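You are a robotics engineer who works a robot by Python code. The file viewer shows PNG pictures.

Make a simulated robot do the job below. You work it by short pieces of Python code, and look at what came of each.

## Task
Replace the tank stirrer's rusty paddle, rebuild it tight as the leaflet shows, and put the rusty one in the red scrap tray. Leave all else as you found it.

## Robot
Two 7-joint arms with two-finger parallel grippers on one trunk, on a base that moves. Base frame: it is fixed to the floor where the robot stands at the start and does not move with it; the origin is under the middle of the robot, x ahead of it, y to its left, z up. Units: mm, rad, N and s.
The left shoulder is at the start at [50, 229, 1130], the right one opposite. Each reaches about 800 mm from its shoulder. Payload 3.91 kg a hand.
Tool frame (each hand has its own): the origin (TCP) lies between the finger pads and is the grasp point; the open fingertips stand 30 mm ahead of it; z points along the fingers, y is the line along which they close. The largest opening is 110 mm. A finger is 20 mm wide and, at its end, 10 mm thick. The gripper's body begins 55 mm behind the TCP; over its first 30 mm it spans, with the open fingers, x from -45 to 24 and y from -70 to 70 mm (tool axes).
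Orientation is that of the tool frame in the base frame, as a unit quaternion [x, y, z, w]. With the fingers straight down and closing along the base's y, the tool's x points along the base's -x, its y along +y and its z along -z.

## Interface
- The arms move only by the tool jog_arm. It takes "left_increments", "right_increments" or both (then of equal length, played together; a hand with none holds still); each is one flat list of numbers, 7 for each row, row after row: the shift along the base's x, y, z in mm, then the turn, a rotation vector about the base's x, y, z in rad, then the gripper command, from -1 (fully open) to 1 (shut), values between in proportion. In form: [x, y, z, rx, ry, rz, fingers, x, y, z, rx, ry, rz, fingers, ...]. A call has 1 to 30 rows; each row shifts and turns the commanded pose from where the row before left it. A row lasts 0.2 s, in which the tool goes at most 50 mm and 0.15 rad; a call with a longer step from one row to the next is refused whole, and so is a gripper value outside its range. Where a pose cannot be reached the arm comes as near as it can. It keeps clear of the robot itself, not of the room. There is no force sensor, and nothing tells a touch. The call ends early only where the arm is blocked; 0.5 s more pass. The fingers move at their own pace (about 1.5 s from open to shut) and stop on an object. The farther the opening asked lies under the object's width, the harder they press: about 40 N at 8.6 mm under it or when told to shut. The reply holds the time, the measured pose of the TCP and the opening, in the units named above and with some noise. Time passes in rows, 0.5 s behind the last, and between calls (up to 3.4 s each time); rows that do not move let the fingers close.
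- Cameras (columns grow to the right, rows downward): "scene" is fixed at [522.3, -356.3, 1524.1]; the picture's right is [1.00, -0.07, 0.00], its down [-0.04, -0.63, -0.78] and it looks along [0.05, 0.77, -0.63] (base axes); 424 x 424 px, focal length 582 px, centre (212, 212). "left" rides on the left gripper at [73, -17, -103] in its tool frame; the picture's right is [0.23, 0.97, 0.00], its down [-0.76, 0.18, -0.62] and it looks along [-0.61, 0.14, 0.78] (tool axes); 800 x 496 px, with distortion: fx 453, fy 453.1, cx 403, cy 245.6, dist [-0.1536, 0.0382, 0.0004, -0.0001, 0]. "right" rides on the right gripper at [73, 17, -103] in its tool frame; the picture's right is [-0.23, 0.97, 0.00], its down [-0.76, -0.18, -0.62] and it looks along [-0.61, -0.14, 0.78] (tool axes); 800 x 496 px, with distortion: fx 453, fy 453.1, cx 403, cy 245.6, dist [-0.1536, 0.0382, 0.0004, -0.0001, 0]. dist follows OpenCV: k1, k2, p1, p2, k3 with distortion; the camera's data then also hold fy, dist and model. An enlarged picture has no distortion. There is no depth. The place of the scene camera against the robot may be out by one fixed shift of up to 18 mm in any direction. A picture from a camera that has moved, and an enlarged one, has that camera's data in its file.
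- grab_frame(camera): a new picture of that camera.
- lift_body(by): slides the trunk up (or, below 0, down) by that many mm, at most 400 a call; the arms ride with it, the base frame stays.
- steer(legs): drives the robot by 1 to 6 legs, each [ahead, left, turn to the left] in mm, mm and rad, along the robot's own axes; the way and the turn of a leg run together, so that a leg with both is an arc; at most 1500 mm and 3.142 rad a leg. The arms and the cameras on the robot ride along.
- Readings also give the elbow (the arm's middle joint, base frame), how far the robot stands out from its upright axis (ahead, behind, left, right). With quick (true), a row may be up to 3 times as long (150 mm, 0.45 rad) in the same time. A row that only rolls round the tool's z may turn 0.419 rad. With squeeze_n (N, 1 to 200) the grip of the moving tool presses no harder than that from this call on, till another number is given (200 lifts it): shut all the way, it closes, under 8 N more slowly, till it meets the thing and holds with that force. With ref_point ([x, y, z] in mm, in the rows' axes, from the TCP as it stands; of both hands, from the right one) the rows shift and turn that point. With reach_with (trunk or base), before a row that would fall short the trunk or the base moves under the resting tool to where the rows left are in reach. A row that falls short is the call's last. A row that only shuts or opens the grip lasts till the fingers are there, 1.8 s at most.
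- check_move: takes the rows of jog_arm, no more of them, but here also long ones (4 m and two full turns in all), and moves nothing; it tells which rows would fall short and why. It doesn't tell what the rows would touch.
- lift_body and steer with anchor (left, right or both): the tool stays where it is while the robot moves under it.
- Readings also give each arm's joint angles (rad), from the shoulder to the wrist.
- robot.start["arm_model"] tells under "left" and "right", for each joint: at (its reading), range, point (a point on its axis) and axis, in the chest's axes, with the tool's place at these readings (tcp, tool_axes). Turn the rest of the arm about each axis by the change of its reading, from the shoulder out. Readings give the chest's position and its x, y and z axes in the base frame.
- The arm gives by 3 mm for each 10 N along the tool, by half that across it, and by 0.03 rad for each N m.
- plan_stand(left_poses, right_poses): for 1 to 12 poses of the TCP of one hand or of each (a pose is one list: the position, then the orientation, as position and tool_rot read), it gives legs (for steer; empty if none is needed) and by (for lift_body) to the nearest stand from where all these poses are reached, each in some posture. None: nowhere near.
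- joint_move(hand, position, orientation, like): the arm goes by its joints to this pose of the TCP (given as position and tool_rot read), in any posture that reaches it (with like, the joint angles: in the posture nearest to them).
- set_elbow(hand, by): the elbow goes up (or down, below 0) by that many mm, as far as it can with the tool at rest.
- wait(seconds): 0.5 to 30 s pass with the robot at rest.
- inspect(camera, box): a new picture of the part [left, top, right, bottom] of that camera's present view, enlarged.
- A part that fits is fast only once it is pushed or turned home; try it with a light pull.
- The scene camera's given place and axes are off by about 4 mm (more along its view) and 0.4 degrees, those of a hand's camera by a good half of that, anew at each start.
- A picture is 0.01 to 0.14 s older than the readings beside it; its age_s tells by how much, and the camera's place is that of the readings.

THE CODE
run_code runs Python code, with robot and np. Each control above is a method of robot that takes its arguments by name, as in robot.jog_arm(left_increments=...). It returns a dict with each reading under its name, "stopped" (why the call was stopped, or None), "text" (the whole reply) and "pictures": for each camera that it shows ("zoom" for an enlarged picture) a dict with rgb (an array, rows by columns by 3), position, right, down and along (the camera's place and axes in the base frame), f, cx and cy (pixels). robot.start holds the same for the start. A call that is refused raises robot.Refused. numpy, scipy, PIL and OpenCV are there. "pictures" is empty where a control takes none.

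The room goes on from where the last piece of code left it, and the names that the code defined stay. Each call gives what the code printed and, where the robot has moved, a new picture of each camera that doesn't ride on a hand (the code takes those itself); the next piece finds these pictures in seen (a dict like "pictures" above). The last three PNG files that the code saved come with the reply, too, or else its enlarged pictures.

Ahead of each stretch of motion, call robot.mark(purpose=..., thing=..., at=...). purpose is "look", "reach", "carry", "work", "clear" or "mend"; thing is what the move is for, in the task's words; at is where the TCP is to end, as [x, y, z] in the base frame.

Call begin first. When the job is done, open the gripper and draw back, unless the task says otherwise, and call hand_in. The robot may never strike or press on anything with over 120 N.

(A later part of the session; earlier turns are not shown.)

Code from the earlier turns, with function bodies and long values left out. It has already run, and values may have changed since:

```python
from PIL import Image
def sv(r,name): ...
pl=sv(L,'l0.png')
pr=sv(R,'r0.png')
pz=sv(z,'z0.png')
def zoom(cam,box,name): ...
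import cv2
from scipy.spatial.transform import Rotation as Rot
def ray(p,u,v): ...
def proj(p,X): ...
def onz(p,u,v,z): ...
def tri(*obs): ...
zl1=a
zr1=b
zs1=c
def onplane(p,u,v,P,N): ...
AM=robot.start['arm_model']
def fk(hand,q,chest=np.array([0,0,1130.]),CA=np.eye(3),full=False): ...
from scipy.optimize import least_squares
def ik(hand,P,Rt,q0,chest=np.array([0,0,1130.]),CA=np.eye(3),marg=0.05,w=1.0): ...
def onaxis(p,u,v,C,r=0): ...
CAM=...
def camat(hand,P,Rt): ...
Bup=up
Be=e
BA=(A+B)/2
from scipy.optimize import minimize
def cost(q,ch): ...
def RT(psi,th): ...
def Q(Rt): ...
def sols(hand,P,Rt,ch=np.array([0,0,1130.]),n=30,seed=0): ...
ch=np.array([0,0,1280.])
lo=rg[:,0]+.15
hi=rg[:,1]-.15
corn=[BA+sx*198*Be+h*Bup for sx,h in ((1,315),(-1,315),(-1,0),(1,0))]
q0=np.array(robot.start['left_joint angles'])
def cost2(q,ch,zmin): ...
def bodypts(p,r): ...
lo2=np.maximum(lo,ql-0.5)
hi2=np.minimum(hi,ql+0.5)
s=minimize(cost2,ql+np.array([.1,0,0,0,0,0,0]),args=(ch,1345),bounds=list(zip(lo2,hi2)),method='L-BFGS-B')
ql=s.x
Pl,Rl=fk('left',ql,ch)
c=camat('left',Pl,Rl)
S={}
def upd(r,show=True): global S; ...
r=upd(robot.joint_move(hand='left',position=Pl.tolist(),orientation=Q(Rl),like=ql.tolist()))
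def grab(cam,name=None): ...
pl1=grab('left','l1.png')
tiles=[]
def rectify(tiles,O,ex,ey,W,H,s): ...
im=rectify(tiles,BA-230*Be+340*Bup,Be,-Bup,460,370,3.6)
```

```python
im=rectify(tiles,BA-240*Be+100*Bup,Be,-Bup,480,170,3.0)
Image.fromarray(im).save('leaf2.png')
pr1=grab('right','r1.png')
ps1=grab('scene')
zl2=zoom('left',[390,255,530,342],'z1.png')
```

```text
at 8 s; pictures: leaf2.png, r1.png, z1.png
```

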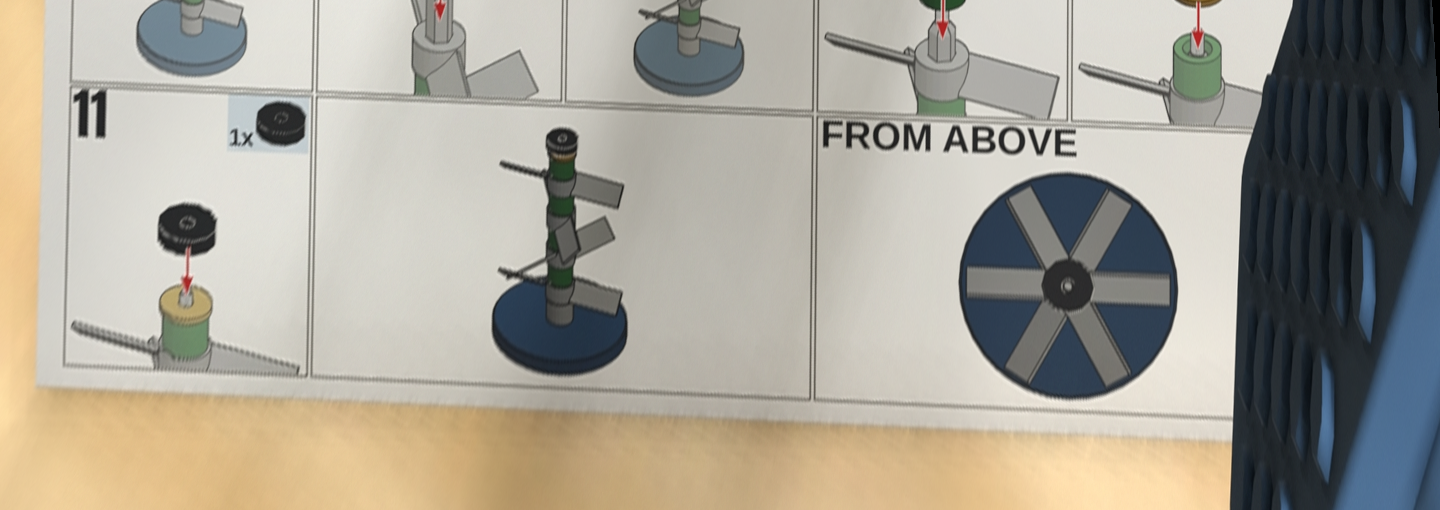

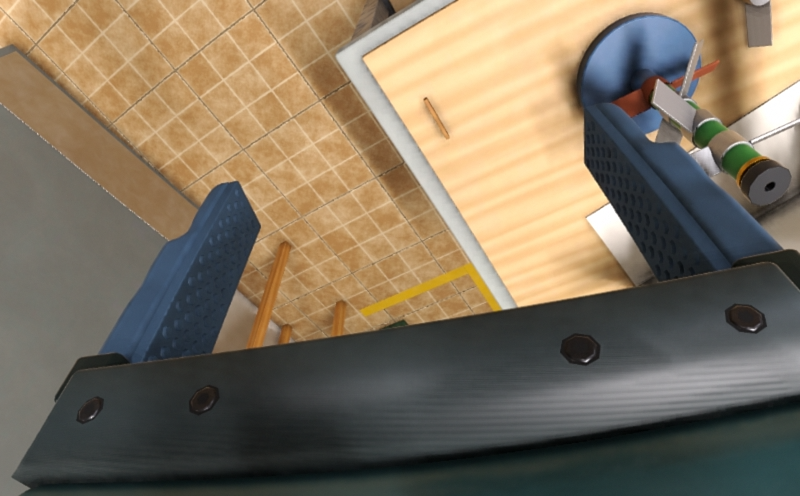

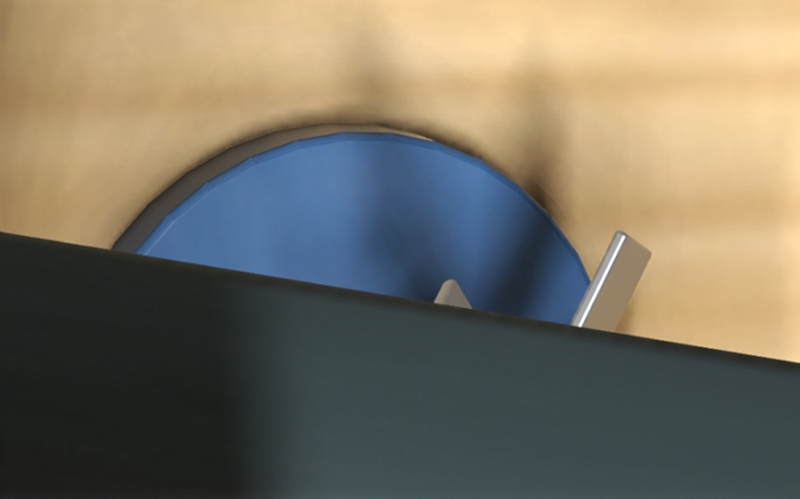

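```python
zr2=zoom('right',[560,0,800,215],'z1.png')
zr3=zoom('right',[690,125,800,215],'z2.png')
zs2=zoom('scene',[152,200,272,320],'z3.png')
```

```text
at 8 s; pictures: z1.png, z2.png, z3.png
```

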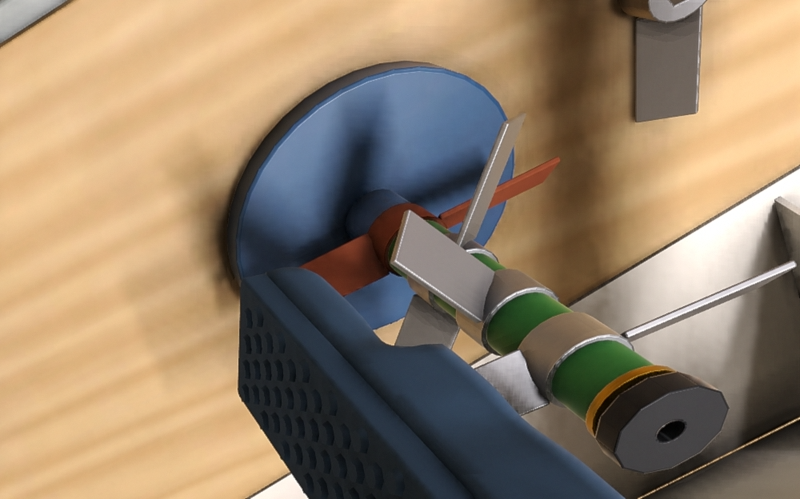

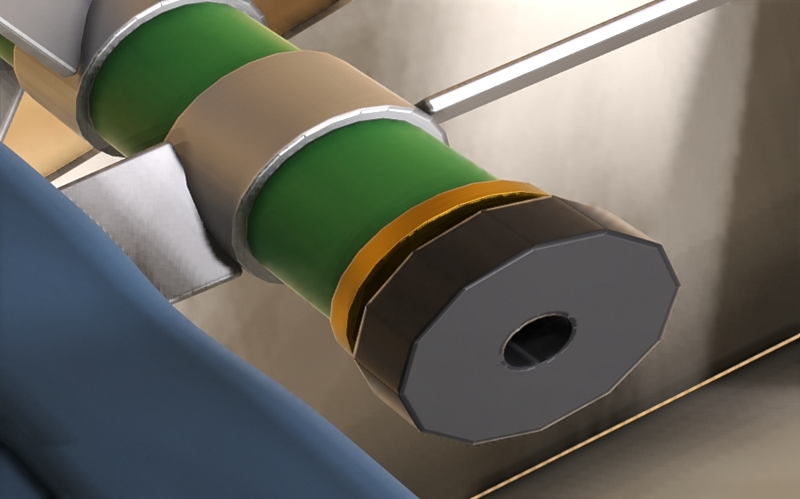

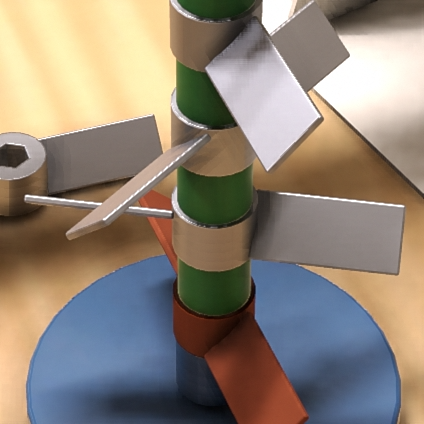

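```python
print('nut top',tri((zs1,205.5,70),(zr3,539,341)))
def toolpose(hand): return np.array(S[hand+'_position']),Rot.from_quat(S[hand+'_tool_rot']).as_matrix()
def draw(p,pts,name=None,img=None,col=(255,0,0),r=3):
    im=(p['rgb'] if img is None else img).copy()
    for u,v in proj(p,pts):
        if abs(u)<5000 and abs(v)<5000: cv2.circle(im,(int(round(u*16)),int(round(v*16))),r*16,col,1 if r>1 else -1,cv2.LINE_AA,4)
    if name: Image.fromarray(im).save(name)
    return im
FZ={}
for h,boxes in (('left',([150,85,290,172],[510,160,650,247])),('right',([170,170,310,257],[530,90,670,177]))):
    P,Rt=toolpose(h); w=S[h+'_width']/2; ims=[]
    for i,b in enumerate(boxes):
        p=robot.inspect(camera=h,box=b)['pictures']['zoom']; FZ[h,i]=p
        ims.append(draw(p,[P+Rt@np.array([x,y,30]) for x in(-10,0,10) for y in (-w,w)]))
    Image.fromarray(np.vstack(ims)).save('f_%s.png'%h)
    print(h,Rt.T@(p['position']-P))
```

```text
nut top (array([ 561.555,  199.54 , 1136.702]), [1.3, 1.3])
left [  73.688  -16.914 -102.172]
right [  72.3   15.2 -103.4]
at 8 s; pictures: f_left.png, f_right.png
```

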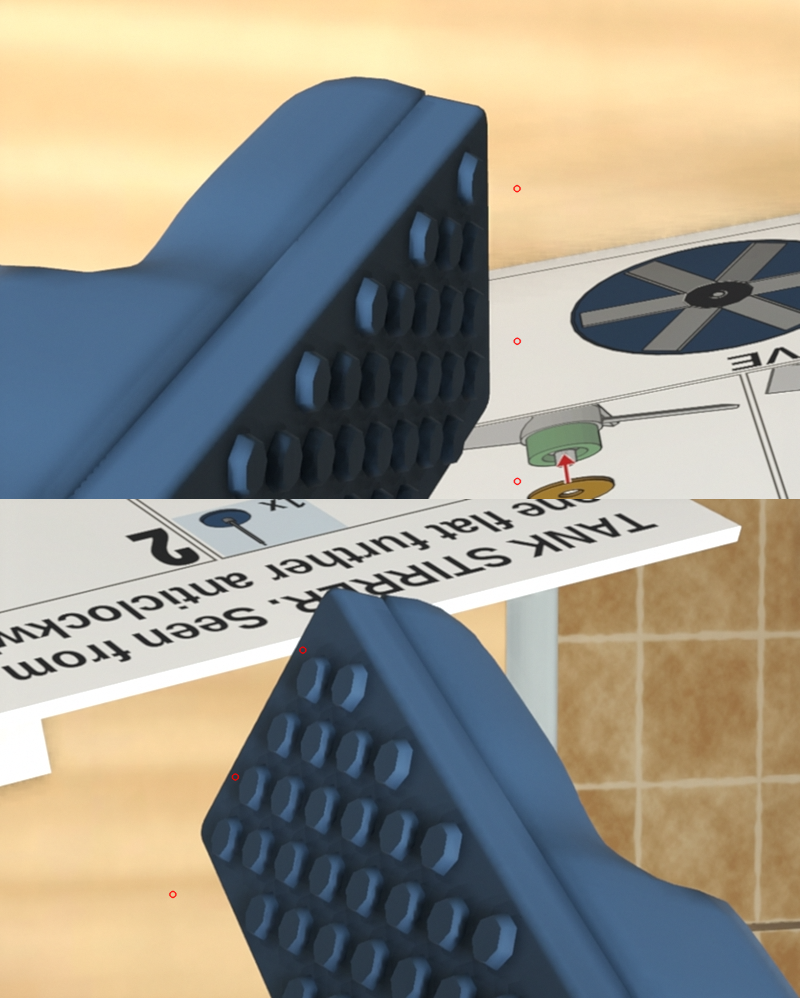

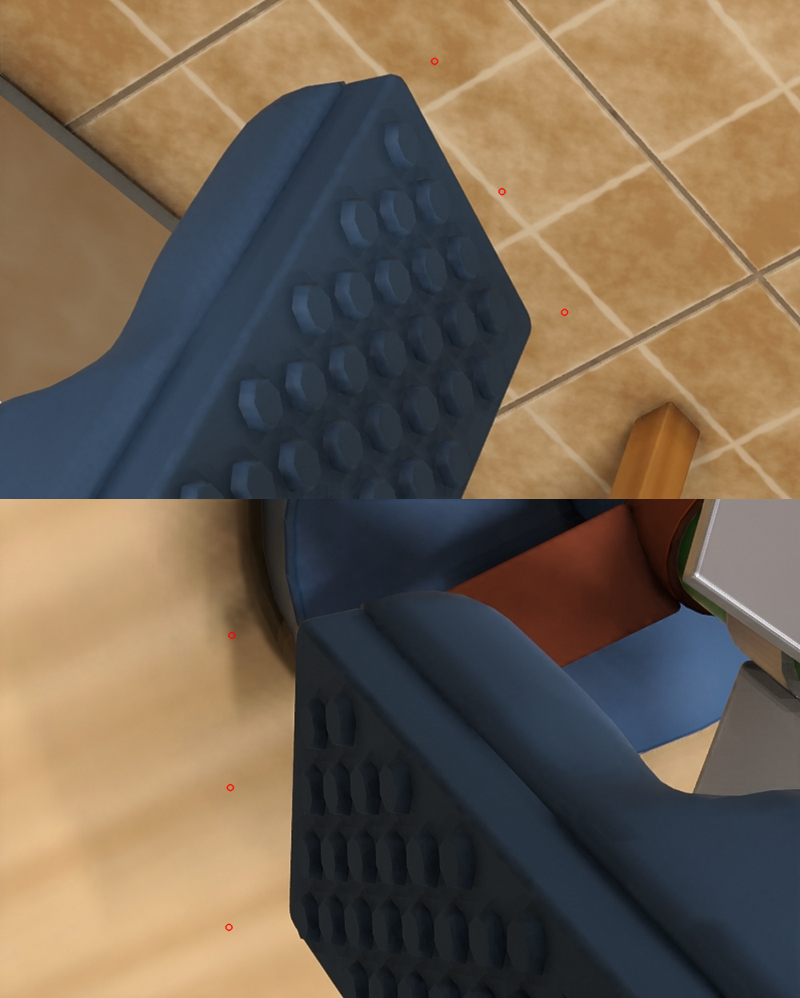

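```python
for i in range(6):
    r=robot.grab_frame(camera='left'); p=r['pictures']['left']
    print([k for k in r.keys()] if i==0 else '', r.get('left_position'),r.get('left_tool_rot'),p['position'],np.round(p['along'],4).tolist(),np.round(p['right'],4).tolist(),r.get('left_joint angles'),r.get('time_s'))
print(r['text'])
```

```text
['stopped', 'text', 'taken', 'pictures'] None None [ 668.7  469.4 1499. ] [-0.0002, -0.2632, -0.9648] [0.2598, -0.9316, 0.2541] None None
 None None [ 668.7  469.4 1499. ] [-0.0002, -0.2632, -0.9648] [0.2598, -0.9316, 0.2541] None None
 None None [ 668.7  469.4 1499. ] [-0.0002, -0.2632, -0.9648] [0.2598, -0.9316, 0.2541] None None
 None None [ 668.7  469.4 1499. ] [-0.0002, -0.2632, -0.9648] [0.2598, -0.9316, 0.2541] None None
 None None [ 668.7  469.4 1499. ] [-0.0002, -0.2632, -0.9648] [0.2598, -0.9316, 0.2541] None None
 None None [ 668.7  469.4 1499. ] [-0.0002, -0.2632, -0.9648] [0.2598, -0.9316, 0.2541] None None
taken
at 8 s; pictures: none, as the robot has not moved
```

```python
print(pr['position'],pr1['position'],np.round(pr['along'],4).tolist(),np.round(pr1['along'],4).tolist())
for h,p,q,chz in (('right',pr,robot.start['right_joint angles'],1130),('right',pr1,S['right_joint angles'],1280),('left',pl,robot.start['left_joint angles'],1130),('left',pl1,S['left_joint angles'],1280)):
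    P,Rt=fk(h,q,np.array([0,0,chz])); print(h,P,Rt.T@(p['position']-P),np.round(Rt.T@p['right'],4).tolist(),np.round(Rt.T@p['down'],4).tolist(),np.round(Rt.T@p['along'],4).tolist())
print(robot.start['text'])
```

```text
[ 339.   -44.2 1263.9] [ 338.9  -44.2 1413.1] [0.6075, -0.1408, -0.7818] [0.6069, -0.1397, -0.7824]
right [ 411.723  -60.823 1159.864] [  72.87    16.407 -103.968] [-0.2266, 0.974, -0.003] [-0.7605, -0.1788, -0.6243] [-0.6086, -0.1391, 0.7812]
right [ 411.791  -60.436 1309.   ] [  72.933   16.168 -104.081] [-0.2253, 0.9743, -0.0014] [-0.762, -0.1771, -0.623] [-0.6072, -0.1392, 0.7822]
left [ 380.872  351.642 1092.373] [  72.78   -15.665 -103.218] [0.2289, 0.9734, 0.0001] [-0.7609, 0.179, -0.6236] [-0.6072, 0.1427, 0.7817]
left [ 673.519  436.425 1375.254] [  74.004  -17.749 -103.112] [0.2278, 0.9737, 0.001] [-0.7607, 0.1786, -0.624] [-0.6078, 0.1414, 0.7815]
time_s: 0.0
left_position: [380.4, 351.7, 1091.9]
left_tool_rot: [-0.001, 1.0, 0.0, 0.0]
left_width: 109.8
left_joint angles: [-0.302, 2.094, 0.506, 1.913, 2.091, -1.543, 0.546]
left_elbow: [116.7, 492.5, 1281.2]
right_position: [410.5, -61.0, 1159.4]
right_tool_rot: [0.0, 1.0, 0.0, 0.0]
right_width: 110.1
right_joint angles: [1.845, 0.354, -1.208, 1.59, -1.276, 2.011, -1.791]
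right_elbow: [333.3, -320.4, 1217.2]
trunk travel left (down, up): [-350.0, 153.0]
robot x, y, heading: [-0.2, -1.7, 0.002]
stands out: [457.0, 295.0, 566.0, 386.0]
chest position: [-0.1, -0.1, 1130.2]
chest axes: [[1.0, 0.0, 0.0], [0.0, 1.0, 0.0], [0.0, 0.0, 1.0]]
at 8 s; pictures: none, as the robot has not moved
```

```python
for h,sg in (('left',1),('right',-1)):
    a_=np.array([-0.6075,0.1418*sg,0.7816]); r_=np.array([0.2275*sg,0.9738,0]); a_/=np.linalg.norm(a_); r_-=a_*(r_@a_); r_/=np.linalg.norm(r_)
    CAM[h]=dict(p=np.array([73,-17*sg,-103.]),r=r_,d=np.cross(a_,r_),a=a_)
def toolcam(h,p,dp=np.zeros(3),dr=np.zeros(3)):
    c=CAM[h]; Rr=Rot.from_rotvec(dr).as_matrix(); q=dict(p); q.update(position=c['p']+dp,right=Rr@c['r'],down=Rr@c['d'],along=Rr@c['a']); return q
obs={'left':[(0,1,-1,486,108),(0,-1,-1,490,410),(1,1,1,333,87),(1,-1,1,200,334)],
     'right':[(0,1,-1,398,73),(0,-1,-1,532,327),(1,1,1,299,123),(1,-1,1,290,423)]}
for h in obs:
  for b in (0,1):
    def f(x):
        res=[]
        for t,sx,sy,u,v in obs[h]:
            res+=list(proj(toolcam(h,FZ[h,t],x[:3],x[4:7]),[sx*x[3],sy*(55+b),30])[0]-[u,v])
        return np.r_[np.array(res)/2,x[4:7]/0.003]
    s=least_squares(f,np.r_[0,0,0,10,0,0,0.]); print(h,b,s.x,s.fun)
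```

```text
left 0 [-4.932  0.994  2.319  9.708 -0.001 -0.     0.001] [ 0.232  0.24  -0.217 -0.464 -0.291 -0.449  0.276  0.703 -0.349 -0.135  0.399]
left 1 [-3.695  0.703 -0.057  9.884 -0.001 -0.     0.001] [ 0.232  0.24  -0.217 -0.464 -0.291 -0.449  0.276  0.703 -0.349 -0.135  0.399]
right 0 [-4.336 -3.034  7.298  9.631  0.     0.    -0.001] [-0.345  0.019  0.367 -0.039 -0.215  0.133  0.241 -0.127  0.013  0.043 -0.211]
right 1 [-3.088 -2.78   5.012  9.807  0.     0.    -0.001] [-0.345  0.019  0.367 -0.039 -0.215  0.133  0.241 -0.127  0.013  0.043 -0.211]
at 8 s; pictures: none, as the robot has not moved
```

```python
CORR={'left':np.r_[-3.0,0.6,-1.3,0,0,0],'right':np.r_[-2.4,-2.6,3.7,0,0,0],'scene':np.zeros(6)}
def tool_of(h,p):
    c=CAM[h]; Rb=np.stack([p['right'],p['down'],p['along']],1); U,_,V=np.linalg.svd(Rb); Rb=U@V
    Rt=Rb@np.stack([c['r'],c['d'],c['a']],1).T
    return np.array(p['position'])-Rt@c['p'],Rt
def cor(h,p,x=None):
    x=CORR[h] if x is None else x; q=dict(p)
    if h=='scene':
        Rr=Rot.from_rotvec(x[3:]).as_matrix(); q.update(position=p['position']+x[:3],right=Rr@p['right'],down=Rr@p['down'],along=Rr@p['along']); return q
    P,Rt=tool_of(h,p); c=CAM[h]; Rr=Rt@Rot.from_rotvec(x[3:]).as_matrix()
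    q.update(position=P+Rt@(c['p']+x[:3]),right=Rr@c['r'],down=Rr@c['d'],along=Rr@c['a']); return q
def tip(cx,cy,zc,phi,Rb,wt,wz,s):
    ph=np.radians(phi); return np.array([cx+Rb*np.cos(ph)-s*wt*np.sin(ph),cy+Rb*np.sin(ph)+s*wt*np.cos(ph),zc+s*wz])
O=[('scene',zs2,1,0,1,404,206),('scene',zs2,1,0,-1,398,273),('scene',zs2,2,0,-1,349,54),('scene',zs2,3,180,1,322,119),('scene',zs2,3,180,-1,268,171),
   ('scene',zs1,3,180,1,331,354),('scene',zs1,3,180,-1,268,419),('scene',zs1,3,0,1,96,84),('scene',zs1,2,0,1,320,213),('scene',zs1,2,0,-1,364,279),
   ('scene',pz,0,0,1,268,342),('scene',pz,0,0,-1,243,367),('scene',zs2,1,180,1,27,199),
   ('right',zr2,2,180,1,410,211),('right',zr2,2,180,-1,391,264),('right',zr2,1,180,1,508,122),('right',zr2,0,180,1,557,159),('right',zr2,3,0,1,793,265),('right',zr1,1,180,1,790,146),
   ('left',zl2,3,180,1,621,233)]
def f(x,show=False):
    cx,cy,z0,dz,phi,Rb,wt,wz,zn=x[:9]; cs=x[9:15]; res=[]
    for h,p,k,o,s,u,v in O:
        q=cor(h,p,cs if h=='scene' else None); X=tip(cx,cy,z0+dz*k,phi+60*k+o,Rb,wt,wz,s)
        d=np.linalg.norm(X-q['position']); e=(proj(q,X)[0]-[u,v])*d/q['f']; res+=list(e)
        if show: print(h,k,o,s,e)
    for h,p,u,v in (('scene',zs1,205.5,70),('right',zr3,539,341)):
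        q=cor(h,p,cs if h=='scene' else None); X=np.array([cx,cy,zn]); d=np.linalg.norm(X-q['position']); e=(proj(q,X)[0]-[u,v])*d/q['f']; res+=list(e)
        if show: print('nut',e)
    return np.r_[res,cs[:3]/10,cs[3:]/0.005]
s=least_squares(f,np.r_[561,200,938,48,-72,68,9,9,1137,np.zeros(6)],loss='soft_l1'); print(s.x); f(s.x,True);
```

```text
[ 609.55   249.758  832.113   57.127  -72.549   81.88    10.134   10.413 1070.825   40.769  -43.307    3.397   -0.006   -0.001    0.001]
scene 1 0 1 [0.194 0.232]
scene 1 0 -1 [-0.087 -0.011]
scene 2 0 -1 [-0.601  0.397]
scene 3 180 1 [-0.251 -0.518]
scene 3 180 -1 [0.91  0.205]
scene 3 180 1 [-0.155 -0.259]
scene 3 180 -1 [ 0.435 -0.357]
scene 3 0 1 [-0.288 -0.143]
scene 2 0 1 [0.126 0.027]
scene 2 0 -1 [-0.71 -0.42]
scene 0 0 1 [-0.174  0.827]
scene 0 0 -1 [0.378 0.367]
scene 1 180 1 [ 0.424 -0.22 ]
right 2 180 1 [-4.436 30.976]
right 2 180 -1 [ 16.093 -33.124]
right 1 180 1 [2.161 4.157]
right 0 180 1 [2.8   2.412]
right 3 0 1 [-1.184 -0.219]
right 1 180 1 [-37.756  -5.16 ]
left 3 180 1 [28.752  0.313]
nut [-0.008  0.015]
nut [ 0.979 -3.313]
at 8 s; pictures: none, as the robot has not moved
```

```python
O=O[:13]+[('right',zr2,2,180,-1,410,211),('right',zr2,2,180,1,391,264),('right',zr2,1,180,1,508,122),('right',zr2,0,180,1,557,159),('right',zr2,3,0,1,793,265)]
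s=least_squares(f,np.r_[561,200,938,48,-72,68,9,9,1137,np.zeros(6)],loss='soft_l1'); print(s.x); f(s.x,True); G=s.x
def tips(x): return [tip(x[0],x[1],x[2]+x[3]*k,x[4]+60*k+o,x[5],x[6],x[7],s_) for k in range(4) for o in (0,180) for s_ in (1,-1)]
def circ(c,r,n=48,R=np.eye(3)): t=np.linspace(0,2*np.pi,n,endpoint=False); return np.array(c)+np.stack([r*np.cos(t),r*np.sin(t),0*t],1)@R.T
Image.fromarray(np.vstack([draw(cor(h,p),np.vstack([tips(G),circ([G[0],G[1],G[2]-50],75)])) for h,p in (('right',zr1),('left',zl2),('left',zl1))])).save('o.png')
```

```text
[ 561.013  193.339  935.486   47.778  -72.801   69.162    8.984    8.444 1135.446   -0.862    0.069   -4.952   -0.002   -0.001    0.   ]
scene 1 0 1 [ 0.338 -0.012]
scene 1 0 -1 [ 0.019 -0.074]
scene 2 0 -1 [0.101 0.342]
scene 3 180 1 [-0.04 -0.27]
scene 3 180 -1 [0.14  0.035]
scene 3 180 1 [ 0.041 -0.052]
scene 3 180 -1 [-0.26  -0.439]
scene 3 0 1 [-0.455  0.423]
scene 2 0 1 [0.009 0.179]
scene 2 0 -1 [ 0.008 -0.346]
scene 0 0 1 [0.148 0.393]
scene 0 0 -1 [-0.231 -0.179]
scene 1 180 1 [ 0.194 -0.112]
right 2 180 -1 [-0.629 -0.348]
right 2 180 1 [ 0.846 -1.536]
right 1 180 1 [-1.555  1.161]
right 0 180 1 [0.457 0.428]
right 3 0 1 [ 0.411 -0.371]
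nut [-0.052  0.156]
nut [-0.101  0.342]
at 8 s; pictures: o.png
```

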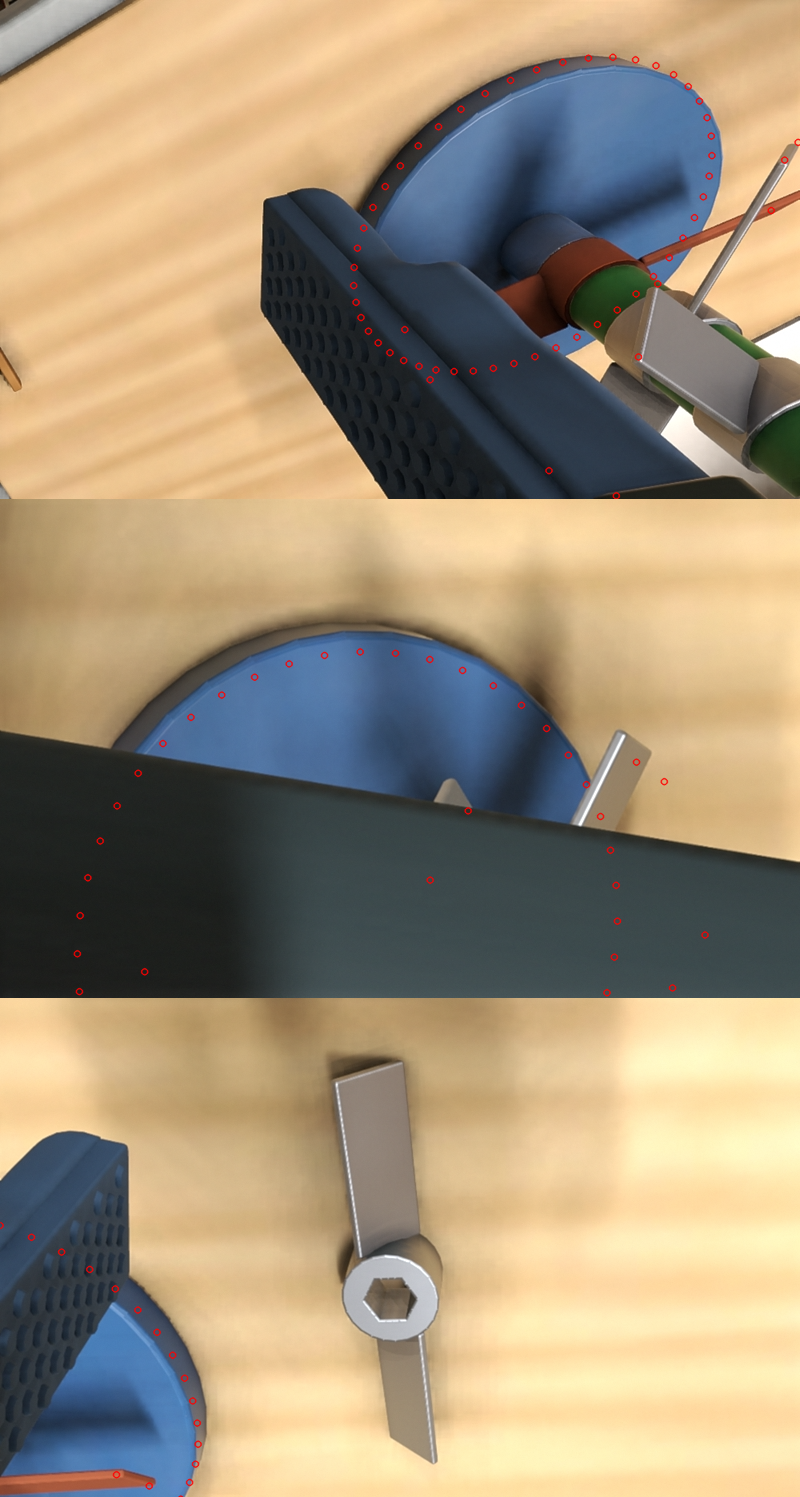

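```python
from scipy.spatial.transform import Slerp
from scipy.interpolate import PchipInterpolator
CMD={'left':[Pl.copy(),Rl.copy(),109.9],'right':[np.array([411.7,-60.6,1309.6]),RT(180,90),110.]}
print('cam-based',tool_of('left',pl1)[0],Pl,tool_of('right',pr1)[0])
def g_of(w): return float(np.clip(1-w/55.,-1,1))
def psith(R):
    th=np.degrees(np.arctan2(-R[2,2],R[2,0])); y=R[:,1]; return np.degrees(np.arctan2(y[0],-y[1])),th
def dense(hand,wps,start=None,blend=0.0):
    """wps: (P,R,width). Returns dense poses along straight legs with rounded corners."""
    pts=[start or CMD[hand]]+[list(w) for w in wps]
    Ps=[];Rs=[];Ws=[]
    for a,b in zip(pts[:-1],pts[1:]):
        rv=Rot.from_matrix(b[1]@a[1].T).as_rotvec()
        n=max(2,int(max(np.linalg.norm(b[0]-a[0]),np.linalg.norm(rv)*330)))
        for t in np.arange(n)/n:
            Ps.append(a[0]+(b[0]-a[0])*t); Rs.append(Rot.from_rotvec(rv*t).as_matrix()@a[1]); Ws.append(a[2]+(b[2]-a[2])*t)
    Ps.append(pts[-1][0]);Rs.append(pts[-1][1]);Ws.append(pts[-1][2])
    Ps=np.array(Ps,float);Rs=np.array(Rs);Ws=np.array(Ws,float)
    k=int(blend)
    if k>0:
        P2=Ps.copy();R2=Rs.copy();n=len(Ps)
        for i in range(n):
            m=min(k,i,n-1-i); P2[i]=Ps[i-m:i+m+1].mean(0); U,_,V=np.linalg.svd(Rs[i-m:i+m+1].mean(0)); R2[i]=U@V
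        Ps,Rs=P2,R2
    return Ps,Rs,Ws
def sample(D,v=40,w=0.135,n=None,ease=True):
    Ps,Rs,Ws=D
    dp=np.linalg.norm(np.diff(Ps,axis=0),axis=1); dr=Rot.from_matrix(Rs[1:]@Rs[:-1].transpose(0,2,1)).magnitude()
    c=np.r_[0,np.cumsum(np.maximum(np.maximum(dp/v,dr/w),1e-6))]
    need=int(np.ceil(c[-1]+(1.2 if ease else 0))); n=max(need,n or 1)
    sp=np.ones(n)
    if ease and n>=3: sp[0]=0.5; sp[-1]=0.35
    s=np.cumsum(sp)/sp.sum()*c[-1]; out=[]
    for x in s:
        f_=np.interp(x,c,np.arange(len(c))); i=min(int(f_),len(c)-2); t=f_-i
        R=Rot.from_rotvec(t*Rot.from_matrix(Rs[i+1]@Rs[i].T).as_rotvec()).as_matrix()@Rs[i]
        out.append([Ps[i]+(Ps[i+1]-Ps[i])*t,R,Ws[i]+(Ws[i+1]-Ws[i])*t])
    return out
def path(hand,wps,v=40,w=0.135,blend=0,n=None,start=None,ease=True): return sample(dense(hand,wps,start,blend),v,w,n,ease)
def rows(hand,seq,start=None):
    a=start or CMD[hand]; out=[]
    for b in seq:
        out+=[float(x) for x in np.r_[b[0]-a[0],Rot.from_matrix(b[1]@a[1].T).as_rotvec(),g_of(b[2])]]; a=b
    return out
def pad(L,R):
    if L and R:
        n=max(len(L),len(R)); L=L+[L[-1]]*(n-len(L)); R=R+[R[-1]]*(n-len(R))
    return L,R
def check(L=None,R=None):
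    L,R=pad(L,R); kw={}
    if L: kw['left_increments']=rows('left',L[:30])
    if R: kw['right_increments']=rows('right',R[:30])
    r=robot.check_move(**kw); print(r['text']); return r
def go(L=None,R=None,show=True,**kw0):
    L,R=pad(L,R); n=len(L or R)
    for i in range(0,n,30):
        kw=dict(kw0)
        if L: kw['left_increments']=rows('left',L[i:i+30])
        if R: kw['right_increments']=rows('right',R[i:i+30])
        r=robot.jog_arm(**kw); upd(r,False)
        if L: CMD['left']=list(L[i:i+30][-1])
        if R: CMD['right']=list(R[i:i+30][-1])
        if r['stopped']: print('STOPPED',r['text']); raise RuntimeError('stopped')
    if show:
        for h,sq in (('left',L),('right',R)):
            if sq:
                P,Rt=toolpose(h); print('t',r['time_s'],h,P,'err',P-CMD[h][0],'rot err',Rot.from_matrix(Rt@CMD[h][1].T).as_rotvec(),'w',r[h+'_width'],'q',r[h+'_joint angles'])
    return r
def box(x,y,z,s=10):
    ax=[np.linspace(a,b,max(2,int(np.ceil((b-a)/s))+1)) for a,b in (x,y,z)]
    g=np.stack(np.meshgrid(*ax),-1).reshape(-1,3)
    m=np.zeros(len(g),bool)
    for i,(a,b) in enumerate((x,y,z)): m|=np.isclose(g[:,i],a)|np.isclose(g[:,i],b)
    return g[m]
def shape(hand,w,fingers=True):
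    sg=-1 if hand=='left' else 1
    out=[box((-45,24),(-70,70),(-85,-55)),box((-45,45),(-70,70),(-115,-85),14),box((45,100),(17*sg-26,17*sg+26),(-140,-85),14)]
    for z in np.arange(-240,-110,20): out.append(circ([0,0,z],50,12))
    if fingers:
        for s_ in (1,-1):
            out+= [box((-10,10),tuple(sorted((s_*w/2,s_*(w/2+10)))),(5,30),5),box((-11,11),tuple(sorted((s_*w/2,s_*(w/2+18)))),(-55,5),7)]
    return np.vstack(out)
def world(hand,pose,fingers=True): return pose[0]+shape(hand,pose[2],fingers)@pose[1].T
from scipy.spatial import cKDTree
def cylpts(c,r,z0,z1): return np.vstack([circ([c[0],c[1],z],r,24) for z in np.linspace(z0,z1,max(2,int((z1-z0)/4)))])
def bladepts(c,zc,phi):
    return np.array([tip(c[0],c[1],zc,phi+o,r_,9,9,s_) for o in (0,180) for r_ in np.linspace(15,70,12) for s_ in np.linspace(-1,1,5)])
boardpts=np.array([BA+a*Be+h*Bup for a in np.arange(-225,215,8) for h in np.arange(0,316,8)])
def clear(hand,seq,obs,fingers=True):
    out={}
    for n_,pts in obs.items():
        t=cKDTree(pts); d=[t.query(world(hand,p,fingers))[0].min() for p in seq]; out[n_]=(round(min(d),1),int(np.argmin(d)))
    out['minz']=round(min(world(hand,p,fingers)[:,2].min() for p in seq),1); print(hand,len(seq),out)
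def between(L,R):
    L,R=pad(L,R); d=[cKDTree(world('left',a)).query(world('right',b))[0].min() for a,b in zip(L,R)]; print('between hands',round(min(d),1),int(np.argmin(d)))
AX=np.array([561.,195.]); PHI=-72.8
stir=np.vstack([cylpts(AX,17,890,1137)]+[bladepts(AX,935.5+48*k,PHI+60*k) for k in range(4)])
print(sols('left',np.r_[AX,1157],RT(0,90),ch))
Rh=RT(PHI+120,10); Ph=np.r_[AX,1031]-21*Rh[:,2]
print(sols('right',Ph,Rh,ch))
L=path('left',[(np.array([625,330,1330.]),RT(-90,78),85),(np.r_[AX,1215],RT(-190,90),60)],blend=100,w=0.145)
R=path('right',[(Ph-110*Rh[:,2]+[0,0,50],RT(60,20),65),(Ph-70*Rh[:,2],Rh,60)],blend=30,n=len(L))
clear('left',L,dict(stir=stir,board=boardpts)); clear('right',R,dict(stir=stir,board=boardpts)); between(L,R); check(L,R);
```

```text
cam-based [ 674.139  437.362 1375.829] [ 673.241  436.751 1376.101] [ 411.819  -60.944 1310.001]
{(np.False_, np.True_, np.True_): (np.float64(0.44040949395840023), array([ 1.819,  0.542, -1.775,  1.259, -1.346,  1.567,  0.695])), (np.False_, np.False_, np.False_): (np.float64(0.050001033597990574), array([ 1.391,  0.475, -1.018,  1.259,  1.254, -1.957, -2.465]))}
{(np.False_, np.False_, np.False_): (np.float64(0.4675942171749447), array([ 1.207,  0.066, -1.791,  1.325, -0.501, -0.527, -1.249])), (np.False_, np.True_, np.False_): (np.float64(0.06398641078518219), array([ 0.478, -0.185, -0.716,  1.326, -2.798,  0.41 , -0.157])), (np.False_, np.True_, np.True_): (np.float64(0.050000000000000266), array([ 0.926,  0.073, -1.398,  1.326,  2.812,  0.405,  1.295])), (np.False_, np.False_, np.True_): (np.float64(0.050000002064521376), array([ 0.36 , -0.351, -0.482,  1.326,  0.478, -0.494,  2.547]))}
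left 26 {'stir': (np.float64(49.8), 25), 'board': (np.float64(137.0), 16), 'minz': np.float64(1185.0)}
right 26 {'stir': (np.float64(20.7), 24), 'board': (np.float64(248.1), 25), 'minz': np.float64(1012.0)}
between hands 119.6 25
left hand would fall short: row 5, 7, 8, 9, 10, 11 (row 5: joint 4 at its end (1 is at the shoulder); short by 8.0 mm and 0.14 rad; another posture of the arm reaches the last pose; with reach_with the robot looks for a place from which the rows are in reach)
at 8 s; pictures: scene
```

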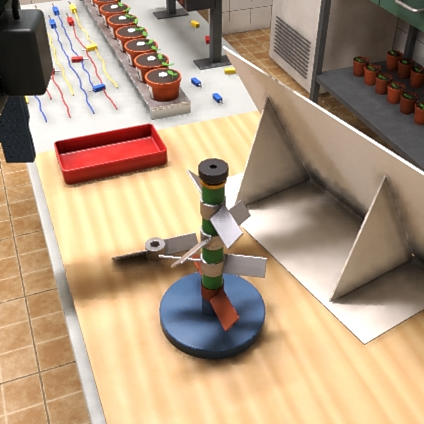

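```python
def ab(a,b): return a*np.array([0.952,0.305])+b*np.array([-0.305,0.952])
def side(c,z,psi,th=30,d=20):
    R_=RT(psi,th); return np.r_[c[:2],z]-d*R_[:,2],R_
def bestq(hand,P,Rt,chz):
    rg=np.array(AM[hand]['range']); best=None
    for q3 in (-0.7,-1.2,-1.7):
      for q5 in (-1,-2.2):
        q0=np.array([1.4,0.7 if hand=='left' else 0.1,q3,1.4,q5,1.0,0]); q,ep,er=ik(hand,P,Rt,q0,np.array([0,0,chz]),w=0.02,marg=0.0)
        if ep<1 and er<0.01 and q[5]>0:
            m=min(np.min(np.minimum(q-rg[:,0],rg[:,1]-q)),q[5])
            if best is None or m>best[0]: best=(round(m,2),q)
    return best
PO={'right':dict(hold=side(AX,1031,47,10),hold20=side(AX,1031,47,20),p3=side(AX,1035,47),top=side(AX,1175,47),s1=side(AX,965,47),t1=side(ab(690,-120),892,55),t2=side(ab(500,-120),892,55),t3=side(ab(500,-120),892,30)),
    'left':dict(nut=(np.r_[AX,1190],RT(0,90)),p4top=side(AX,1175,-73),p1=side(AX,940,-73),p2=side(AX,988,-13),p2top=side(AX,1175,-13),spare=side(ab(550,169),892,14.5),t1=side(ab(500,275),892,10),t2=side(ab(500,345),892,10),tn=(np.r_[ab(620,280),905],RT(-100,90)),tray=side(ab(560,465),900,15))}
for chz in (1280,1200,1130,1060):
    print('---',chz)
    for h in PO:
        for n_,(P,Rt) in PO[h].items(): print(h,n_,bestq(h,P,Rt,chz))
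```

```text
--- 1280
right hold (np.float64(0.11), array([ 0.439, -0.236, -0.643,  1.321, -2.755,  0.43 , -0.295]))
right hold20 (np.float64(0.0), array([ 0.523, -0.225, -0.688,  1.349, -2.862,  0.668, -0.102]))
right p3 (np.float64(0.18), array([ 1.068,  0.023, -1.36 ,  1.334, -2.685,  0.705,  0.683]))
right top (np.float64(0.46), array([ 1.461,  0.056, -1.435,  1.445, -2.362,  0.829,  0.786]))
right s1 (np.float64(0.07), array([ 0.888, -0.027, -1.288,  1.189, -2.796,  0.581,  0.572]))
right t1 None
right t2 (np.float64(0.5), array([ 0.491,  0.367, -0.959,  1.511, -2.311,  0.499, -0.261]))
right t3 None
left nut (np.float64(0.45), array([ 1.954,  0.509, -1.909,  1.226, -1.21 ,  1.553,  0.657]))
left p4top (np.float64(0.99), array([ 1.371,  1.004, -1.28 ,  1.473, -0.841,  1.015, -1.037]))
left p1 (np.float64(0.97), array([ 0.696,  0.712, -0.793,  1.152, -1.133,  1.039, -1.433]))
left p2 None
left p2top (np.float64(0.38), array([ 1.332,  1.036, -1.291,  2.117, -2.482,  1.029,  1.029]))
left spare None
left t1 (np.float64(0.2), array([-0.493,  0.213,  0.389,  2.01 , -2.661,  0.561, -0.139]))
left t2 None
left tn (np.float64(0.85), array([ 1.235,  0.972, -1.66 ,  1.101, -1.576,  1.159, -1.607]))
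left tray None
--- 1200
right hold (np.float64(0.0), array([ 0.529, -0.247, -0.647,  1.476, -2.862,  0.643, -0.115]))
right hold20 (np.float64(0.06), array([ 1.005,  0.036, -1.182,  1.473, -2.806,  0.729,  0.637]))
right p3 (np.float64(0.35), array([ 1.286,  0.049, -1.407,  1.425, -2.516,  0.797,  0.757]))
right top (np.float64(0.46), array([ 1.711,  0.054, -1.49 ,  1.409, -2.108,  0.822,  0.784]))
right s1 (np.float64(0.2), array([ 1.094,  0.027, -1.367,  1.35 , -2.666,  0.719,  0.694]))
right t1 (np.float64(0.33), array([ 1.169, -0.069, -1.394,  0.471, -1.04 ,  0.454, -1.056]))
right t2 (np.float64(0.48), array([ 0.578,  0.422, -0.937,  1.72 , -2.383,  0.685, -0.056]))
right t3 None
left nut (np.float64(0.3), array([ 2.064,  0.449, -1.876,  1.086, -1.145,  1.709,  0.598]))
left p4top (np.float64(0.88), array([ 1.538,  0.98 , -1.263,  1.438, -0.845,  1.128, -0.901]))
left p1 (np.float64(0.98), array([ 0.816,  0.836, -0.858,  1.339, -1.097,  1.029, -1.241]))
left p2 (np.float64(0.08), array([ 0.518,  0.776, -0.638,  2.051, -2.781,  1.028,  0.681]))
left p2top (np.float64(0.43), array([ 1.554,  1.015, -1.273,  2.08 , -2.243,  1.13 ,  0.939]))
left spare None
left t1 None
left t2 None
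left tn (np.float64(0.67), array([ 1.546,  1.047, -1.891,  1.245, -1.47 ,  1.244, -1.562]))
left tray (np.float64(0.07), array([ 2.177,  2.101, -2.495,  1.742, -2.328,  0.232,  0.428]))
--- 1130
right hold (np.float64(0.0), array([ 0.759, -0.146, -0.781,  1.548, -2.862,  0.769,  0.198]))
right hold20 (np.float64(0.2), array([ 1.219,  0.06 , -1.237,  1.52 , -2.663,  0.81 ,  0.732]))
right p3 (np.float64(0.46), array([ 1.491,  0.057, -1.44 ,  1.444, -2.333,  0.832,  0.789]))
right top (np.float64(0.44), array([ 1.943,  0.035, -1.573,  1.317, -1.82 ,  0.776,  0.715]))
right s1 (np.float64(0.35), array([ 1.286,  0.049, -1.407,  1.425, -2.516,  0.797,  0.757]))
right t1 (np.float64(0.45), array([ 1.258,  0.053, -1.38 ,  0.746, -1.376,  0.485, -0.622]))
right t2 (np.float64(0.5), array([ 0.853,  0.533, -1.124,  1.846, -2.361,  0.718,  0.24 ]))
right t3 None
left nut (np.float64(0.15), array([ 2.144,  0.352, -1.858,  0.87 , -1.11 ,  1.858,  0.507]))
left p4top (np.float64(0.76), array([ 1.683,  0.924, -1.247,  1.347, -0.842,  1.242, -0.807]))
left p1 (np.float64(1.0), array([ 1.037,  0.94 , -1.038,  1.433, -0.982,  1.004, -1.133]))
left p2 (np.float64(0.26), array([ 1.22 ,  1.032, -1.289,  2.109, -2.598,  0.984,  1.066]))
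left p2top (np.float64(0.52), array([ 1.726,  0.965, -1.245,  1.989, -2.067,  1.221,  0.854]))
left spare None
left t1 None
left t2 (np.float64(0.2), array([ 2.029,  2.231, -2.336,  2.27 , -2.659,  0.528,  0.735]))
left tn (np.float64(0.6), array([ 1.672,  1.089, -1.84 ,  1.303, -1.477,  1.411, -1.546]))
left tray (np.float64(0.35), array([ 1.963,  2.082, -2.178,  1.863, -2.149,  0.353,  0.363]))
--- 1060
right hold (np.float64(0.09), array([ 1.158,  0.021, -1.063,  1.571, -2.771,  0.802,  0.661]))
right hold20 (np.float64(0.38), array([ 1.44 ,  0.07 , -1.278,  1.514, -2.486,  0.846,  0.787]))
right p3 (np.float64(0.46), array([ 1.711,  0.054, -1.49 ,  1.409, -2.108,  0.822,  0.784]))
right top (np.float64(0.39), array([ 2.128, -0.009, -1.633,  1.162, -1.505,  0.772,  0.548]))
right s1 (np.float64(0.46), array([ 1.491,  0.057, -1.44 ,  1.444, -2.333,  0.832,  0.789]))
right t1 (np.float64(0.51), array([ 1.387,  0.105, -1.414,  0.864, -1.437,  0.547, -0.421]))
right t2 (np.float64(0.59), array([ 1.175,  0.6  , -1.308,  1.921, -2.261,  0.719,  0.455]))
right t3 (np.float64(0.09), array([ 1.258,  0.467, -1.457,  2.022, -2.767,  1.141,  1.177]))
left nut (np.float64(0.0), array([ 2.233,  0.135, -2.063,  0.441, -0.945,  2.007,  0.28 ]))
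left p4top (np.float64(0.64), array([ 1.833,  0.835, -1.242,  1.194, -0.835,  1.367, -0.744]))
left p1 (np.float64(1.0), array([ 1.34 ,  1.003, -1.281,  1.472, -0.84 ,  0.996, -1.065]))
left p2 (np.float64(0.4), array([ 1.427,  1.032, -1.286,  2.111, -2.38 ,  1.07 ,  0.994]))
left p2top (np.float64(0.67), array([ 1.842,  0.881, -1.17 ,  1.846, -1.948,  1.338,  0.754]))
left spare (np.float64(0.02), array([ 1.289,  1.372, -1.537,  2.396, -2.847,  1.266,  1.538]))
left t1 (np.float64(0.02), array([ 1.769,  1.975, -2.016,  2.492, -2.748,  0.802,  1.153]))
left t2 (np.float64(0.15), array([ 1.8  ,  2.175, -1.961,  2.36 , -2.425,  0.603,  0.736]))
left tn (np.float64(0.43), array([ 1.794,  1.093, -1.791,  1.303, -1.467,  1.577, -1.547]))
left tray (np.float64(0.54), array([ 0.057,  0.517,  1.016,  1.932, -2.321,  1.44 , -0.395]))
at 8 s; pictures: none, as the robot has not moved
```

```python
def bestq2(hand,P,Rt,chz,sg,base=(0,0)):
    rg=np.array(AM[hand]['range']); best=None
    for q1,q3 in ((1.0,-0.7),(1.4,-1.3),(1.4,-1.8),(1.8,-2.1)):
      for q5,q7 in ((-1,0),(0,-1.5) ) if sg<0 else ((-1,-1),(-2.2,0.5)):
        q0=np.array([q1,0.9 if hand=='left' else 0.1,q3,1.4,q5,sg*0.8,q7]); q,ep,er=ik(hand,P,Rt,q0,np.array([base[0],base[1],chz]),w=0.02,marg=0.0)
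        if ep<1 and er<0.01 and q[5]*sg>0:
            m=float(np.min(np.minimum(q-rg[:,0],rg[:,1]-q)))
            if best is None or m>best[0]: best=(round(m,2),q.round(2))
    return best
PO['left']['p1b']=side(AX,940,-50); PO['left']['p4b']=side(AX,1175,-50)
for chz in (1280,1200):
    print('---',chz)
    for h in PO:
        for n_,(P,Rt) in PO[h].items(): print(h,n_,bestq2(h,P,Rt,chz,-1),'|',bestq2(h,P,Rt,chz,1))
```

```text
--- 1280
right hold (0.48, array([ 1.05,  0.08, -1.57,  1.32, -0.43, -0.45, -1.56])) | (0.0, array([ 0.51, -0.15, -0.78,  1.32, -2.86,  0.39, -0.02]))
right hold20 (0.47, array([ 1.08,  0.07, -1.5 ,  1.35,  0.1 , -0.53, -2.06])) | (0.0, array([ 0.52, -0.23, -0.69,  1.35, -2.86,  0.67, -0.1 ]))
right p3 (0.44, array([ 1.14,  0.03, -1.46,  1.33,  0.47, -0.67, -2.35])) | (0.19, array([ 1.31,  0.03, -1.68,  1.33, -2.67,  0.59,  1.05]))
right top (0.46, array([ 1.54,  0.06, -1.54,  1.44,  0.82, -0.77, -2.27])) | (0.46, array([ 1.51,  0.06, -1.49,  1.44, -2.34,  0.8 ,  0.83]))
right s1 (0.4, array([ 1.08, -0.  , -1.57,  1.19,  0.33, -0.52, -2.21])) | (0.07, array([ 0.93, -0.02, -1.36,  1.19, -2.8 ,  0.56,  0.66]))
right t1 None | None
right t2 (0.79, array([ 1.04,  0.47, -1.77,  1.51, -0.05, -0.23, -1.9 ])) | (0.56, array([ 0.45,  0.33, -0.88,  1.51, -2.3 ,  0.54, -0.34]))
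right t3 (0.78, array([ 0.68,  0.38, -1.39,  1.61, -0.19, -0.75, -1.96])) | None
left nut (0.24, array([ 1.71,  0.53, -1.48,  1.23,  1.63, -1.76, -2.44])) | (0.44, array([ 2.07,  0.46, -2.13,  1.23, -1.04,  1.45,  0.61]))
left p4top None | (1.04, array([ 1.54,  1.02, -1.52,  1.47, -0.7 ,  0.95, -1.12]))
left p1 (0.0, array([ 1.58,  0.63, -2.57,  1.15, -2.55, -0.83,  0.85])) | (1.12, array([ 0.9 ,  0.81, -1.21,  1.15, -0.78,  0.89, -1.56]))
left p2 (0.59, array([ 1.3 ,  0.93, -1.87,  1.92, -0.02, -0.77, -1.49])) | None
left p2top (0.4, array([ 1.35,  1.04, -1.31,  2.12,  0.66, -1.02, -2.1 ])) | (0.38, array([ 1.51,  1.05, -1.5 ,  2.12, -2.48,  0.97,  1.12]))
left spare (0.58, array([ 0.62,  1.09, -1.45,  1.94, -0.36, -1.09, -1.26])) | None
left t1 (0.5, array([ 0.75,  1.42, -1.82,  2.01, -0.68, -0.91, -0.89])) | (0.0, array([-0.56,  0.4 ,  0.28,  2.01, -2.86,  0.49,  0.23]))
left t2 (0.61, array([ 0.3 ,  1.54, -1.4 ,  1.91, -0.89, -0.76, -0.66])) | None
left tn (0.24, array([ 0.69,  0.17,  0.57,  1.1 , -0.24, -1.77,  0.8 ])) | (0.85, array([ 1.24,  0.97, -1.67,  1.1 , -1.57,  1.15, -1.61]))
left tray (0.97, array([ 0.33,  1.57, -1.36,  1.54, -1.16, -0.52, -0.22])) | None
left p1b (0.0, array([ 1.65,  0.74, -2.57,  1.51, -1.86, -0.43,  0.32])) | (1.0, array([ 0.65,  0.9 , -1.  ,  1.51, -1.3 ,  0.44, -0.92]))
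left p4b None | (0.7, array([ 1.58,  1.15, -1.58,  1.81, -1.22,  0.56, -0.4 ]))
--- 1200
right hold (0.52, array([ 1.26,  0.12, -1.61,  1.48, -0.14, -0.56, -1.65])) | (0.01, array([ 0.48, -0.31, -0.58,  1.48, -2.85,  0.66, -0.23]))
right hold20 (0.49, array([ 1.44,  0.09, -1.72,  1.47,  0.26, -0.59, -1.79])) | (0.06, array([ 1.06,  0.06, -1.25,  1.47, -2.81,  0.71,  0.73]))
right p3 (0.45, array([ 1.52,  0.05, -1.7 ,  1.42,  0.68, -0.65, -2.1 ])) | (0.4, array([ 1.52,  0.05, -1.69,  1.42, -2.46,  0.65,  1.04]))
right top (0.46, array([ 1.79,  0.06, -1.58,  1.41,  1.08, -0.76, -2.3 ])) | (0.46, array([ 1.79,  0.06, -1.6 ,  1.41, -2.05,  0.75,  0.84]))
right s1 (0.44, array([ 1.15,  0.04, -1.44,  1.35,  0.49, -0.69, -2.37])) | (0.22, array([ 1.33,  0.04, -1.68,  1.35, -2.65,  0.6 ,  1.05]))
right t1 None | (0.34, array([ 1.2 , -0.07, -1.54,  0.47, -0.85,  0.43, -1.1 ]))
right t2 (0.73, array([ 1.26,  0.54, -1.84,  1.72,  0.21, -0.33, -1.99])) | (0.48, array([ 0.56,  0.41, -0.91,  1.72, -2.38,  0.7 , -0.08]))
right t3 (0.7, array([ 0.81,  0.43, -1.37,  1.82,  0.  , -0.93, -2.05])) | None
left nut (0.08, array([ 1.82,  0.46, -1.39,  1.09,  1.64, -1.93, -2.49])) | (0.39, array([ 2.16,  0.41, -2.09,  1.09, -0.98,  1.62,  0.55]))
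left p4top None | (0.94, array([ 1.7 ,  1.  , -1.5 ,  1.44, -0.71,  1.06, -0.97]))
left p1 (0.0, array([ 1.81,  0.73, -2.57,  1.34, -2.71, -0.78,  1.03])) | (1.12, array([ 1.05,  0.92, -1.26,  1.34, -0.81,  0.88, -1.37]))
left p2 (0.46, array([ 1.51,  1.  , -1.87,  2.05,  0.25, -0.81, -1.66])) | (0.08, array([ 0.56,  0.81, -0.69,  2.05, -2.78,  1.01,  0.73]))
left p2top (0.43, array([ 2.16,  0.99, -2.  ,  2.08,  0.95, -0.86, -1.96])) | (0.43, array([ 2.  ,  1.02, -1.8 ,  2.08, -2.2 ,  0.94,  1.11]))
left spare (0.36, array([ 0.72,  1.21, -1.38,  2.16, -0.17, -1.15, -1.41])) | None
left t1 (0.28, array([ 0.37,  1.62, -1.28,  2.24, -0.5 , -0.85, -1.06])) | None
left t2 (0.39, array([ 0.31,  1.77, -1.31,  2.13, -0.76, -0.71, -0.73])) | None
left tn (0.05, array([ 0.8 ,  0.13,  0.62,  1.24, -0.38, -1.96,  0.71])) | (0.7, array([ 1.42,  1.06, -1.7 ,  1.24, -1.56,  1.31, -1.56]))
left tray (0.77, array([ 0.85,  1.78, -1.69,  1.74, -1.  , -0.35, -0.42])) | (0.09, array([ 2.1 ,  2.05, -2.48,  1.74, -2.51,  0.19,  0.67]))
left p1b (0.0, array([ 1.88,  0.84, -2.57,  1.68, -2.07, -0.29,  0.55])) | (0.83, array([ 1.06,  1.06, -1.39,  1.68, -1.23,  0.36, -0.71]))
left p4b None | (0.74, array([ 1.22,  1.02, -0.85,  1.78, -1.46,  0.99, -0.23]))
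at 8 s; pictures: none, as the robot has not moved
```

```python
def qnow(h): return np.array(S[h+'_joint angles'])
def chest(): return np.array([0,0,round(S['chest position'][2]/1)*1.0]) if abs(S['chest position'][2]-1280)>4 else np.array([0,0,1280.])
def jwps(hand,q1,P1,R1,w1,q0=None,start=None,n=16):
    """poses along a joint line, bent so that they start at the commanded pose and end at (P1,R1)"""
    q0=qnow(hand) if q0 is None else q0; a=start or CMD[hand]
    p0,r0=fk(hand,q0,chest()); p1,r1=fk(hand,q1,chest()); out=[]
    e0=Rot.from_matrix(a[1]@r0.T).as_rotvec(); e1=Rot.from_matrix(R1@r1.T).as_rotvec()
    for t in np.linspace(0,1,n+1)[1:]:
        p,r=fk(hand,q0+(q1-q0)*t,chest())
        out.append((p+(a[0]-p0)*(1-t)+(P1-p1)*t,Rot.from_rotvec(e0*(1-t)+e1*t).as_matrix()@r,a[2]+(w1-a[2])*t))
    return out
PL=np.r_[AX,1215]; RL=RT(-190,90)
qL,ep,er=ik('left',PL,RL,np.array([2.0,0.5,-1.9,1.2,-1.2,1.55,-2.6]),ch,w=0.05); print(qL,ep,er)
PR=Ph-70*Rh[:,2]
qR,ep,er=ik('right',PR,Rh,np.array([1.05,0.08,-1.57,1.5,-0.43,-0.55,-1.56]),ch,w=0.05); print(qR,ep,er)
L=path('left',jwps('left',qL,PL,RL,60),w=0.145)
R=path('right',jwps('right',qR,PR,Rh,60),n=len(L))
clear('left',L,dict(stir=stir,board=boardpts)); clear('right',R,dict(stir=stir,board=boardpts)); between(L,R); r=check(L,R); print(r.keys())
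for p in R[::3]: print(p[0],p[1][:,2])
```

```text
[ 1.992  0.495 -1.902  1.193 -1.185  1.599 -2.674] 9.760413643708566e-07 3.7138572520907534e-09
[ 1.053  0.29  -1.615  1.668 -0.401 -0.595 -1.591] 3.7403069019724696e-06 5.260978503653217e-09
left 26 {'stir': (np.float64(49.8), 25), 'board': (np.float64(127.4), 16), 'minz': np.float64(1185.0)}
right 26 {'stir': (np.float64(17.6), 24), 'board': (np.float64(219.8), 21), 'minz': np.float64(1012.0)}
between hands 95.1 21
every row is in reach
dict_keys(['stopped', 'text', 'every row is in reach', 'pictures'])
[ 410.746  -49.362 1301.409] [-0.025  0.05  -0.998]
[ 402.129   15.487 1261.017] [-0.175  0.342 -0.923]
[ 393.583   72.032 1238.472] [-0.282  0.595 -0.752]
[ 393.867  117.252 1226.797] [-0.304  0.794 -0.527]
[ 406.665  149.323 1216.672] [-0.222  0.928 -0.3  ]
[ 430.505  167.224 1199.088] [-0.047  0.991 -0.123]
[ 459.739  170.486 1167.442] [ 0.188  0.982 -0.032]
[ 485.807  158.787 1118.585] [ 0.437  0.898 -0.047]
[ 499.207  132.803 1054.723] [ 0.649  0.745 -0.157]
at 8 s; pictures: scene
```

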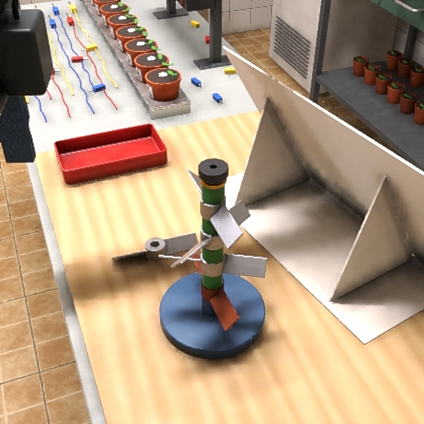

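```python
def bez(*P):
    P=[np.array(p,float) for p in P]
    def f(t):
        q=P
        while len(q)>1: q=[a+(b-a)*t for a,b in zip(q[:-1],q[1:])]
        return q[0]
    return f
def repos(wps,curve): 
    n=len(wps); return [(curve((i+1)/n),w[1],w[2]) for i,w in enumerate(wps)]
R=path('right',repos(jwps('right',qR,PR,Rh,60),bez(CMD['right'][0],PR-90*Rh[:,2]+[0,0,10],PR)),n=len(L))
clear('right',R,dict(stir=stir,board=boardpts)); between(L,R); r=check(L,R)
if 'every row' in r['text']:
    robot.mark(purpose='reach',thing='nut and paddle hub of the stirrer',at=PL.tolist())
    go(L,R)
    pl2=grab('left','l2.png'); pr2=grab('right','r2.png')
    print(tool_of('left',pl2)[0],tool_of('right',pr2)[0],S['chest position'])
```

```text
right 26 {'stir': (np.float64(18.6), 22), 'board': (np.float64(248.1), 25), 'minz': np.float64(1003.2)}
between hands 119.6 25
every row is in reach
t 13.8 left [ 559.5  194.6 1214.9] err [-1.5 -0.4 -0.1] rot err [-0.    -0.002  0.004] w 60.6 q [1.866, 0.52, -1.672, 1.197, -1.349, 1.707, -2.634]
t 13.8 right [ 500.   129.2 1045.8] err [-0.11  -0.045 -1.002] rot err [ 0.     0.    -0.001] w 60.0 q [1.127, 0.283, -1.71, 1.667, -0.443, -0.628, -1.463]
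[ 559.878  195.698 1214.99 ] [ 501.209  129.789 1046.405] [0.1, -0.1, 1281.0]
at 14 s; pictures: scene, l2.png, r2.png
```

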